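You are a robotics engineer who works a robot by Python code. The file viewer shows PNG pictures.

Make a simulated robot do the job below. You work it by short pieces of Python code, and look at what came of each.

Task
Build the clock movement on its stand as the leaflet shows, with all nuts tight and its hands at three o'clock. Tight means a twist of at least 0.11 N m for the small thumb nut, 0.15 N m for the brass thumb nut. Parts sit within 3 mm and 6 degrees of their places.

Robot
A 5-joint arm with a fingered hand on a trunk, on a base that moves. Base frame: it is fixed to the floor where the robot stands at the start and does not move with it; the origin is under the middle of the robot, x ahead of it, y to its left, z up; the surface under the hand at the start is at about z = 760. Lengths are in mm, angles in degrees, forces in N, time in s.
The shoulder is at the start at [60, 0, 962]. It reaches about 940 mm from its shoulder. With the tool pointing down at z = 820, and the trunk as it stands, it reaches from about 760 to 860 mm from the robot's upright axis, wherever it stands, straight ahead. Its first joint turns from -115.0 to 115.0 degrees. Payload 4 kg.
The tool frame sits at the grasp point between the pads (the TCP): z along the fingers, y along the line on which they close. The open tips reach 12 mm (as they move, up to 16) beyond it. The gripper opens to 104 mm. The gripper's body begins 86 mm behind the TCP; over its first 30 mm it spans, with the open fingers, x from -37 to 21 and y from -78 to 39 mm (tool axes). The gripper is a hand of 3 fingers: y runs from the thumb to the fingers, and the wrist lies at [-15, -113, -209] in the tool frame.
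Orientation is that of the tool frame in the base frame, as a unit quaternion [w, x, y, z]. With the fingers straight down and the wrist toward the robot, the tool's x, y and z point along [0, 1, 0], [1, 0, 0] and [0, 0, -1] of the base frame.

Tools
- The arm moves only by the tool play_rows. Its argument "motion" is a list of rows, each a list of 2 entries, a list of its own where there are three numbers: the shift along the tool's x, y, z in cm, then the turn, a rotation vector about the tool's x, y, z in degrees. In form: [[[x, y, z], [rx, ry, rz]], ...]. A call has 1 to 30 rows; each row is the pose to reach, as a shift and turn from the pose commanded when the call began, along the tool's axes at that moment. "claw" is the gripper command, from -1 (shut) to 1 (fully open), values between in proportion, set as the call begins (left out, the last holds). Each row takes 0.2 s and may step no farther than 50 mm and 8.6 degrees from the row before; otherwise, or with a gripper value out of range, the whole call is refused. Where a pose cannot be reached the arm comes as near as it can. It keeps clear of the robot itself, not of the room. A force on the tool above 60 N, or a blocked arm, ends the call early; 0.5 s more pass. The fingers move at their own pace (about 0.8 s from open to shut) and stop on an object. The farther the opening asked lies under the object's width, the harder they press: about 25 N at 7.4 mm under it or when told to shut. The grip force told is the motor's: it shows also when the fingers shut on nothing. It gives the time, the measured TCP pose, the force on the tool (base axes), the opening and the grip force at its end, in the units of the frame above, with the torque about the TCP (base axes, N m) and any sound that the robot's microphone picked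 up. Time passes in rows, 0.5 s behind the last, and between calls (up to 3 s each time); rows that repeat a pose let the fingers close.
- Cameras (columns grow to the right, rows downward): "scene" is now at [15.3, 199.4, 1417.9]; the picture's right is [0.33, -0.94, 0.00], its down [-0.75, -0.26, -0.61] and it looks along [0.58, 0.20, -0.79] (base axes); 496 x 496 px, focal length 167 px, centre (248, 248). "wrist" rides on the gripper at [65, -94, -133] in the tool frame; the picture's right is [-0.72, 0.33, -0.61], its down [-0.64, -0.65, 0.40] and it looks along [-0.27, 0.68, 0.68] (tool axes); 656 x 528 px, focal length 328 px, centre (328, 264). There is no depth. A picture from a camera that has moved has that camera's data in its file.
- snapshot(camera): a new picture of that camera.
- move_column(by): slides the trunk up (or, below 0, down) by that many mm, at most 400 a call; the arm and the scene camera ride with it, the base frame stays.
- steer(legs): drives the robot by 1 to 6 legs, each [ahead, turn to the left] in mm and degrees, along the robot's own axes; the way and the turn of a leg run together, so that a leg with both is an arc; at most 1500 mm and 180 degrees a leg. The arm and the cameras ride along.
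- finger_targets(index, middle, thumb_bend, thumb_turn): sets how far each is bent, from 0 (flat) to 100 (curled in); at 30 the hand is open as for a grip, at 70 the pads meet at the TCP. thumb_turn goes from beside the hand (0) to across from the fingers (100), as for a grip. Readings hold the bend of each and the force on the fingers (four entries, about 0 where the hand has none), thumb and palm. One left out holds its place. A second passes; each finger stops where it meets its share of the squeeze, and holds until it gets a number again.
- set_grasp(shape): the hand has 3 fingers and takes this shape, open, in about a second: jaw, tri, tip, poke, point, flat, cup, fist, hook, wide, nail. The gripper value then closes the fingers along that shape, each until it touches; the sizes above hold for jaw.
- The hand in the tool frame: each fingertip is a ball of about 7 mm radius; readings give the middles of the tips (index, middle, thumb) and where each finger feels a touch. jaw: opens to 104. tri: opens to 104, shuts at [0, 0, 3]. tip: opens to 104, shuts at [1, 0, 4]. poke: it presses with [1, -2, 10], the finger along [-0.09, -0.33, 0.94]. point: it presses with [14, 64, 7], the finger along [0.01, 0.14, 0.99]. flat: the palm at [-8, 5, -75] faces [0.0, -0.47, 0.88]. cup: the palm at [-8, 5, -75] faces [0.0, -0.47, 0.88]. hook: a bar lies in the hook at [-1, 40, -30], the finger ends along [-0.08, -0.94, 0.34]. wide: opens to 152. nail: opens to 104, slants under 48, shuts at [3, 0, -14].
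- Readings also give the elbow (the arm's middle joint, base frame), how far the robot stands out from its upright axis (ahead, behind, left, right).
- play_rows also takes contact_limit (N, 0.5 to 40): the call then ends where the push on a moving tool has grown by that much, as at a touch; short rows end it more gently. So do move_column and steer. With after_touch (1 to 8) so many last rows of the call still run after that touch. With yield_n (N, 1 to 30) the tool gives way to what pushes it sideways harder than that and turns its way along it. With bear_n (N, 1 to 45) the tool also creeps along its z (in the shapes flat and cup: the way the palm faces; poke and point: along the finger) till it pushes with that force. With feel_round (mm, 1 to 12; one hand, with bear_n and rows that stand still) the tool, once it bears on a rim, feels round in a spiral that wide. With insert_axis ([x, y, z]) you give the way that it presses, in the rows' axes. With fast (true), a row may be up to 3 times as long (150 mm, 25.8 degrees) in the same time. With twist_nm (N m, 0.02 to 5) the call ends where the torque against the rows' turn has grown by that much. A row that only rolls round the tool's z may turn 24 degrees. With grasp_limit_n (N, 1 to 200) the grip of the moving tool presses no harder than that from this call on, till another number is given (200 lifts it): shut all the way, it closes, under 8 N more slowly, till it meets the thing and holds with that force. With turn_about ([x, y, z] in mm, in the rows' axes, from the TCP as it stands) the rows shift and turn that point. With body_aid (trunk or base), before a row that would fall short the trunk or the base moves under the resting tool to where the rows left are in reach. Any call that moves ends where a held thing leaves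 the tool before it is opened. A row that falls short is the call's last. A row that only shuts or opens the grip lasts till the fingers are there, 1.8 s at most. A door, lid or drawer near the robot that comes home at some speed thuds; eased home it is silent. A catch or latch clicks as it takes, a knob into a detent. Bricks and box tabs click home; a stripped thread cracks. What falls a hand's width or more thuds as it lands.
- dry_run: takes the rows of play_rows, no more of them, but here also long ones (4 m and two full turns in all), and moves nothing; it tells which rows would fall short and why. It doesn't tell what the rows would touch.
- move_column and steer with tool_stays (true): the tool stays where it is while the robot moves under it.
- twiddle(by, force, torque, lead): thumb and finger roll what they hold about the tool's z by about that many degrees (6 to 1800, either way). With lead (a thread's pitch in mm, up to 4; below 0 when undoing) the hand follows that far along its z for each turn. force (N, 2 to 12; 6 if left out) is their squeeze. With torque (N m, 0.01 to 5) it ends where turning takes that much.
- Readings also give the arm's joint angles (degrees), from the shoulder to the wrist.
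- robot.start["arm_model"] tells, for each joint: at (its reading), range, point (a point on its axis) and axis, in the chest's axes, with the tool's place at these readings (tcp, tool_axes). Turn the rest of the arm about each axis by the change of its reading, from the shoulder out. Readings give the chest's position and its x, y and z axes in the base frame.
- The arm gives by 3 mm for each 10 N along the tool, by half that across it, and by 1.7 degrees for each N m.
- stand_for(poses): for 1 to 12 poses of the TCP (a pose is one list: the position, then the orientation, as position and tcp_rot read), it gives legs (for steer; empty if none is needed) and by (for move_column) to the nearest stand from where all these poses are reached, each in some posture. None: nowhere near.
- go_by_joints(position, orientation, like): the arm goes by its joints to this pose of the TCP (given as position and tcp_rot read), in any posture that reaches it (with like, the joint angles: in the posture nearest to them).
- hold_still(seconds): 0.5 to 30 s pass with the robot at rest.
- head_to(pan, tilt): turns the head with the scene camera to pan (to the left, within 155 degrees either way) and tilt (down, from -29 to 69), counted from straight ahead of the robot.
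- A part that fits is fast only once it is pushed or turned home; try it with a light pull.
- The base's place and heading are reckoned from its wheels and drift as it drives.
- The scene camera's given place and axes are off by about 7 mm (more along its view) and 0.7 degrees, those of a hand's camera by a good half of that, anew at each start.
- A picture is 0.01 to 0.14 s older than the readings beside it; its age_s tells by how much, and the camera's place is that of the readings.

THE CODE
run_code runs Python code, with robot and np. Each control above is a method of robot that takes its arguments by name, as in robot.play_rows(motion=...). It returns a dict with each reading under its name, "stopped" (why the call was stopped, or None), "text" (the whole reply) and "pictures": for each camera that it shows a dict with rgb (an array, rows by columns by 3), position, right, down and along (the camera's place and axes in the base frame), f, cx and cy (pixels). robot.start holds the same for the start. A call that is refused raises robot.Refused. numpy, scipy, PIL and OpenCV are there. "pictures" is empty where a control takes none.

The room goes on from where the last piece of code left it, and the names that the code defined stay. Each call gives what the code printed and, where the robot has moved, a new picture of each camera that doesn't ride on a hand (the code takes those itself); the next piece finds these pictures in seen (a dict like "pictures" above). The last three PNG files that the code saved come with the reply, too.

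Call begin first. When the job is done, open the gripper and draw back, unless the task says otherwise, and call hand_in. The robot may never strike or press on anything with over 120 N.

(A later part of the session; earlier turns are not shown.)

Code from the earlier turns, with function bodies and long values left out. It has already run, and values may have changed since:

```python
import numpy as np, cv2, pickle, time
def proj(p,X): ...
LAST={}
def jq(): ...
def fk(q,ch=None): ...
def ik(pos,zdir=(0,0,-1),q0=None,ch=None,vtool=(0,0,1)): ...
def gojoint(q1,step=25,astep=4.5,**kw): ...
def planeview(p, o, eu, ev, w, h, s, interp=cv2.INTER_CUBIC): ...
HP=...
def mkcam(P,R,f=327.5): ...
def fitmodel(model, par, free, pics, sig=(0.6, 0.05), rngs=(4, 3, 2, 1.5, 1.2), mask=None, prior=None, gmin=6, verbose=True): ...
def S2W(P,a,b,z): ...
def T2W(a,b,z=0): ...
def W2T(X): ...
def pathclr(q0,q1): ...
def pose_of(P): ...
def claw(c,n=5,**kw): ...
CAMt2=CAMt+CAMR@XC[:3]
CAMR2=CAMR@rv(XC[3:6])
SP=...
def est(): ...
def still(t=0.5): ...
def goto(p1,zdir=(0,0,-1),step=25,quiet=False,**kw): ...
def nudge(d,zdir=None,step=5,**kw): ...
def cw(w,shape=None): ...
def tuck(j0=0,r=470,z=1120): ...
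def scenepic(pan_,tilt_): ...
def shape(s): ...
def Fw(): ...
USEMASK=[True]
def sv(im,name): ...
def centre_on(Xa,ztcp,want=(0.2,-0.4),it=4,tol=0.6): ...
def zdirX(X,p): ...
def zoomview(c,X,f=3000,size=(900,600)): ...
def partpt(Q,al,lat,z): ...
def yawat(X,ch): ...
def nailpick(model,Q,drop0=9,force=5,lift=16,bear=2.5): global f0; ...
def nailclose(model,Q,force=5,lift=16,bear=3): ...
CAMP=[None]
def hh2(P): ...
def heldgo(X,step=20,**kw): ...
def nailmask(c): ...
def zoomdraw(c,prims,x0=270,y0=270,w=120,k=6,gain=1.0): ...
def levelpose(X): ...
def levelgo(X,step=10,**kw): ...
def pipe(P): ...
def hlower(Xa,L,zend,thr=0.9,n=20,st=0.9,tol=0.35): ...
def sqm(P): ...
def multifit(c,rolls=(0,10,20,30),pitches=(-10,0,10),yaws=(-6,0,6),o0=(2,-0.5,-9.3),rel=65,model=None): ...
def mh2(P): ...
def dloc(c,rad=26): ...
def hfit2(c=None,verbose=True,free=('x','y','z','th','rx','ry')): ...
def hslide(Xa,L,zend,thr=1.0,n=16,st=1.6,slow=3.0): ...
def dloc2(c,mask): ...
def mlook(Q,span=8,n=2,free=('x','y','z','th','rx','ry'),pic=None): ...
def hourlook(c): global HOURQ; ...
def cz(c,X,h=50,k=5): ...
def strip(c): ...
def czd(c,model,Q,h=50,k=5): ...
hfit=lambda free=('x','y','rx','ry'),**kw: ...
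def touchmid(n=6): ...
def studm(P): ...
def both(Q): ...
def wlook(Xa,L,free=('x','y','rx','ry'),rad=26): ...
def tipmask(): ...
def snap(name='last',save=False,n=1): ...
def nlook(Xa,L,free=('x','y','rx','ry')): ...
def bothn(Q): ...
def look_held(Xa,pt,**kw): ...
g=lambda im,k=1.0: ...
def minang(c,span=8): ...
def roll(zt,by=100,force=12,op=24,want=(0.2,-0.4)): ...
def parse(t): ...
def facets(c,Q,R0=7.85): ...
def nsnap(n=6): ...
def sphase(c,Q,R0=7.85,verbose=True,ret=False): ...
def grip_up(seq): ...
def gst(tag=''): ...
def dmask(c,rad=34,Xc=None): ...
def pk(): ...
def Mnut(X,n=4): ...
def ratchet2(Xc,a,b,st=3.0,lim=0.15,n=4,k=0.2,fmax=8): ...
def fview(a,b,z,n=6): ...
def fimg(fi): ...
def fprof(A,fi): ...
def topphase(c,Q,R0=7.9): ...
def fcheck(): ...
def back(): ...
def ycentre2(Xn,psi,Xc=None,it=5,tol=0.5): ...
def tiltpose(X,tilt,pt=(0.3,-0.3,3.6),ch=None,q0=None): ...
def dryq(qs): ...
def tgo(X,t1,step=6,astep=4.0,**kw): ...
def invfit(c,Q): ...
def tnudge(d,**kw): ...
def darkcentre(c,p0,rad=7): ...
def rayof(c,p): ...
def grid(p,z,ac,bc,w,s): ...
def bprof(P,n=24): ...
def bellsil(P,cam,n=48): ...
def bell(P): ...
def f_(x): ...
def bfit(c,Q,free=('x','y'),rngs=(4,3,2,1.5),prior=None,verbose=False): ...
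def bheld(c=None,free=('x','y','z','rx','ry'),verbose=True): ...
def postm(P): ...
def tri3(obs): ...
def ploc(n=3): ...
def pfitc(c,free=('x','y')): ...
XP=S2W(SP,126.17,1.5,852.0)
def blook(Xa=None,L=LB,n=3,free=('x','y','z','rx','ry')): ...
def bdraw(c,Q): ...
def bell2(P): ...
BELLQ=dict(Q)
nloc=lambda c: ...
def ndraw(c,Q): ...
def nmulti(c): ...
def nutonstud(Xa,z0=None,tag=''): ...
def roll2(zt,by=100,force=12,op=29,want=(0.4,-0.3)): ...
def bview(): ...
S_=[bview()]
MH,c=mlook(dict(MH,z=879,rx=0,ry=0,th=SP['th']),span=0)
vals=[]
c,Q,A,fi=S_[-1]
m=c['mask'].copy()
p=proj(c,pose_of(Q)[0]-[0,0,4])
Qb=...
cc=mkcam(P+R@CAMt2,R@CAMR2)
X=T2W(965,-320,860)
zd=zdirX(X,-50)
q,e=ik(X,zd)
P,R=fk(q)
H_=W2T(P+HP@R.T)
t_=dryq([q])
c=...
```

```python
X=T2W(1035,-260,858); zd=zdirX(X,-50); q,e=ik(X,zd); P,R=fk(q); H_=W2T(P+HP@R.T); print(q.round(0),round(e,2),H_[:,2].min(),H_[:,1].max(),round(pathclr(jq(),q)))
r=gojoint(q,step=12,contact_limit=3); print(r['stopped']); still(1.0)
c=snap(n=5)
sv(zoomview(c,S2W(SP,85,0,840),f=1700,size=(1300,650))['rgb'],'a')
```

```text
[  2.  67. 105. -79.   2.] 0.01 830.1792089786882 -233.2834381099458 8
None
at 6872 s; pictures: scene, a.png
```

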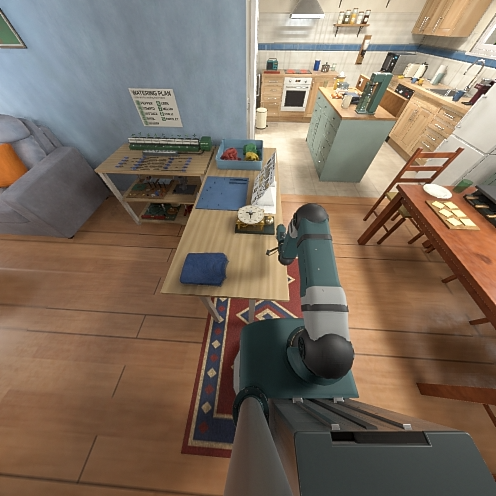

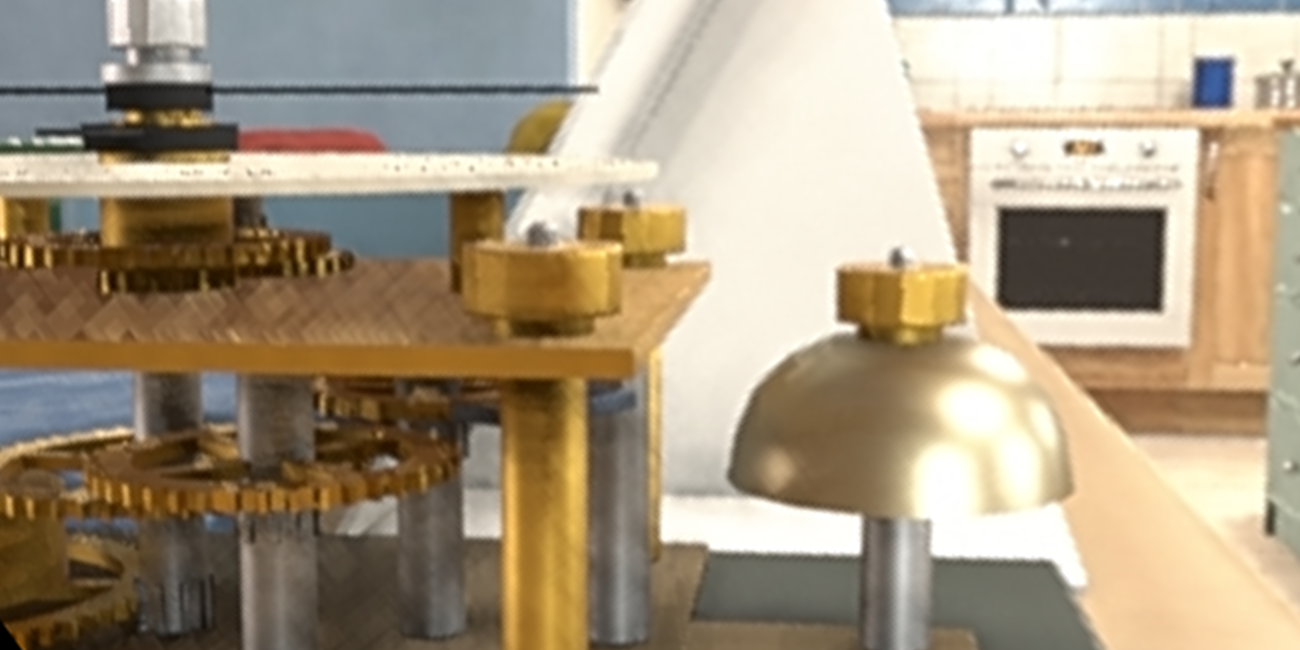

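```python
r=nudge(T2W(0,-90,90),step=15,contact_limit=4); print(r['stopped'])
r=goto(S2W(SP,110,-150,980),step=15,quiet=True); r=goto(S2W(SP,80,10,975),step=12,quiet=True); still(0.8)
MH,c=mlook(dict(MH,z=880,rx=0,ry=0,th=SP['th']),span=0); hourlook(c)
top=planeview(c,S2W(SP,25,0,872),T2W(0,-1,0),T2W(-1,0,0),220,280,3.0); sv(top,'a')
r=goto(S2W(SP,110,-150,1010),step=20,quiet=True)
tuck(0,430,1080); shape('jaw'); claw(1,5); still(2.0)
print(W2T(est()[0]).round(0), LAST['grip_width'], Fw().round(1))
p=scenepic(12,50); sv(zoomview(p,T2W(720,0,790),f=700,size=(1000,700))['rgb'],'b')
```

```text
None
minute hub [  0.1   0.7 879.8] th -1.0 tip [ 77.1  -0.6 881.4] N [-1.2  2.8] med 0.11 135
hour th -88.0 med 0.14
[1035. -474. 1078.] 96.4 [-0.   0.1  0.1]
at 6898 s; pictures: scene, a.png, b.png
```

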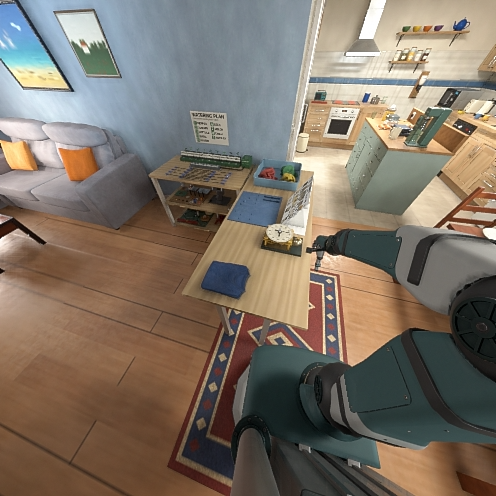

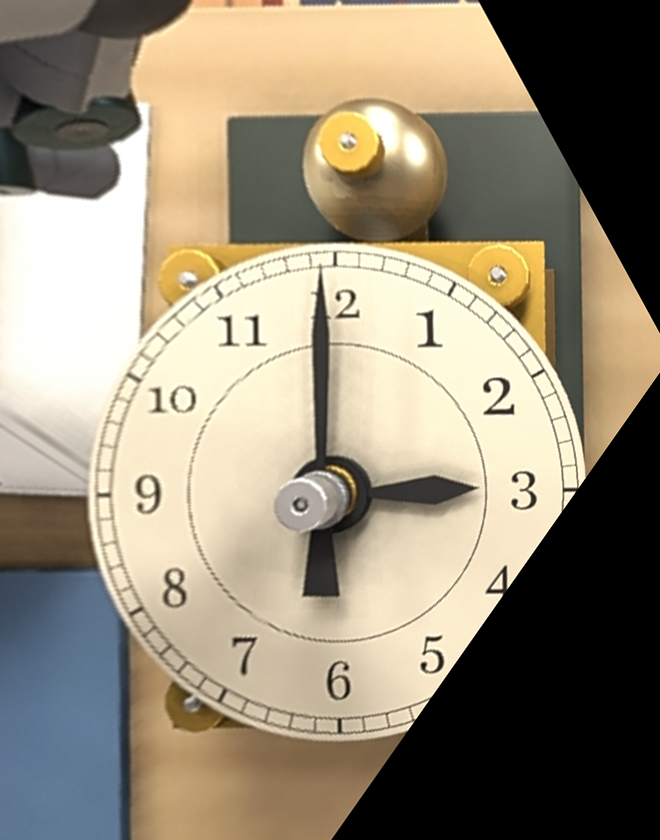

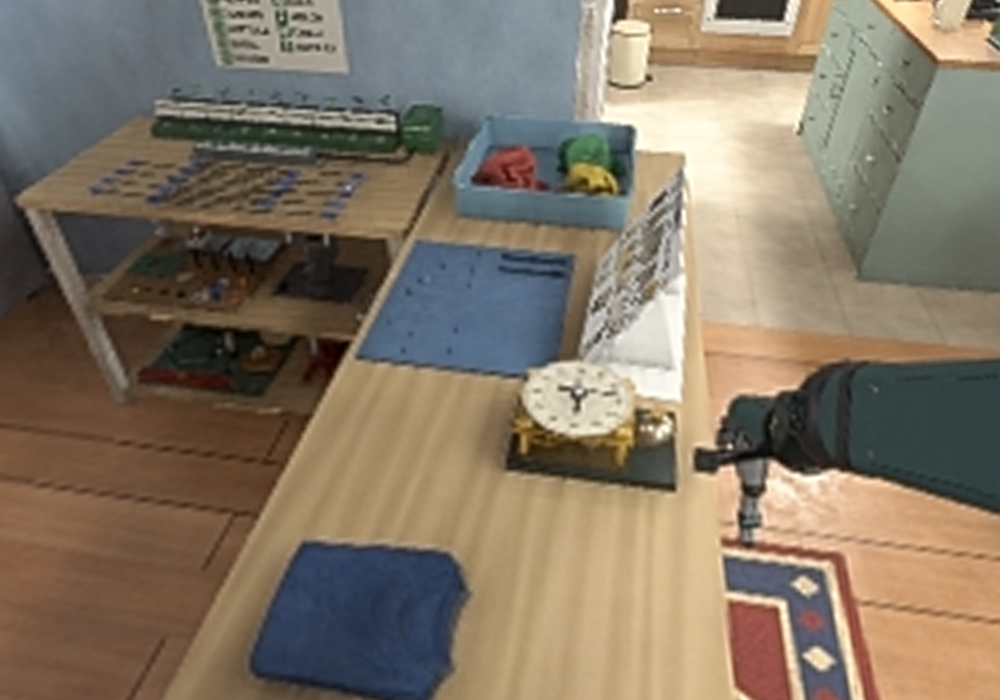

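Request:
hand_in()

```text
Handed in.
```

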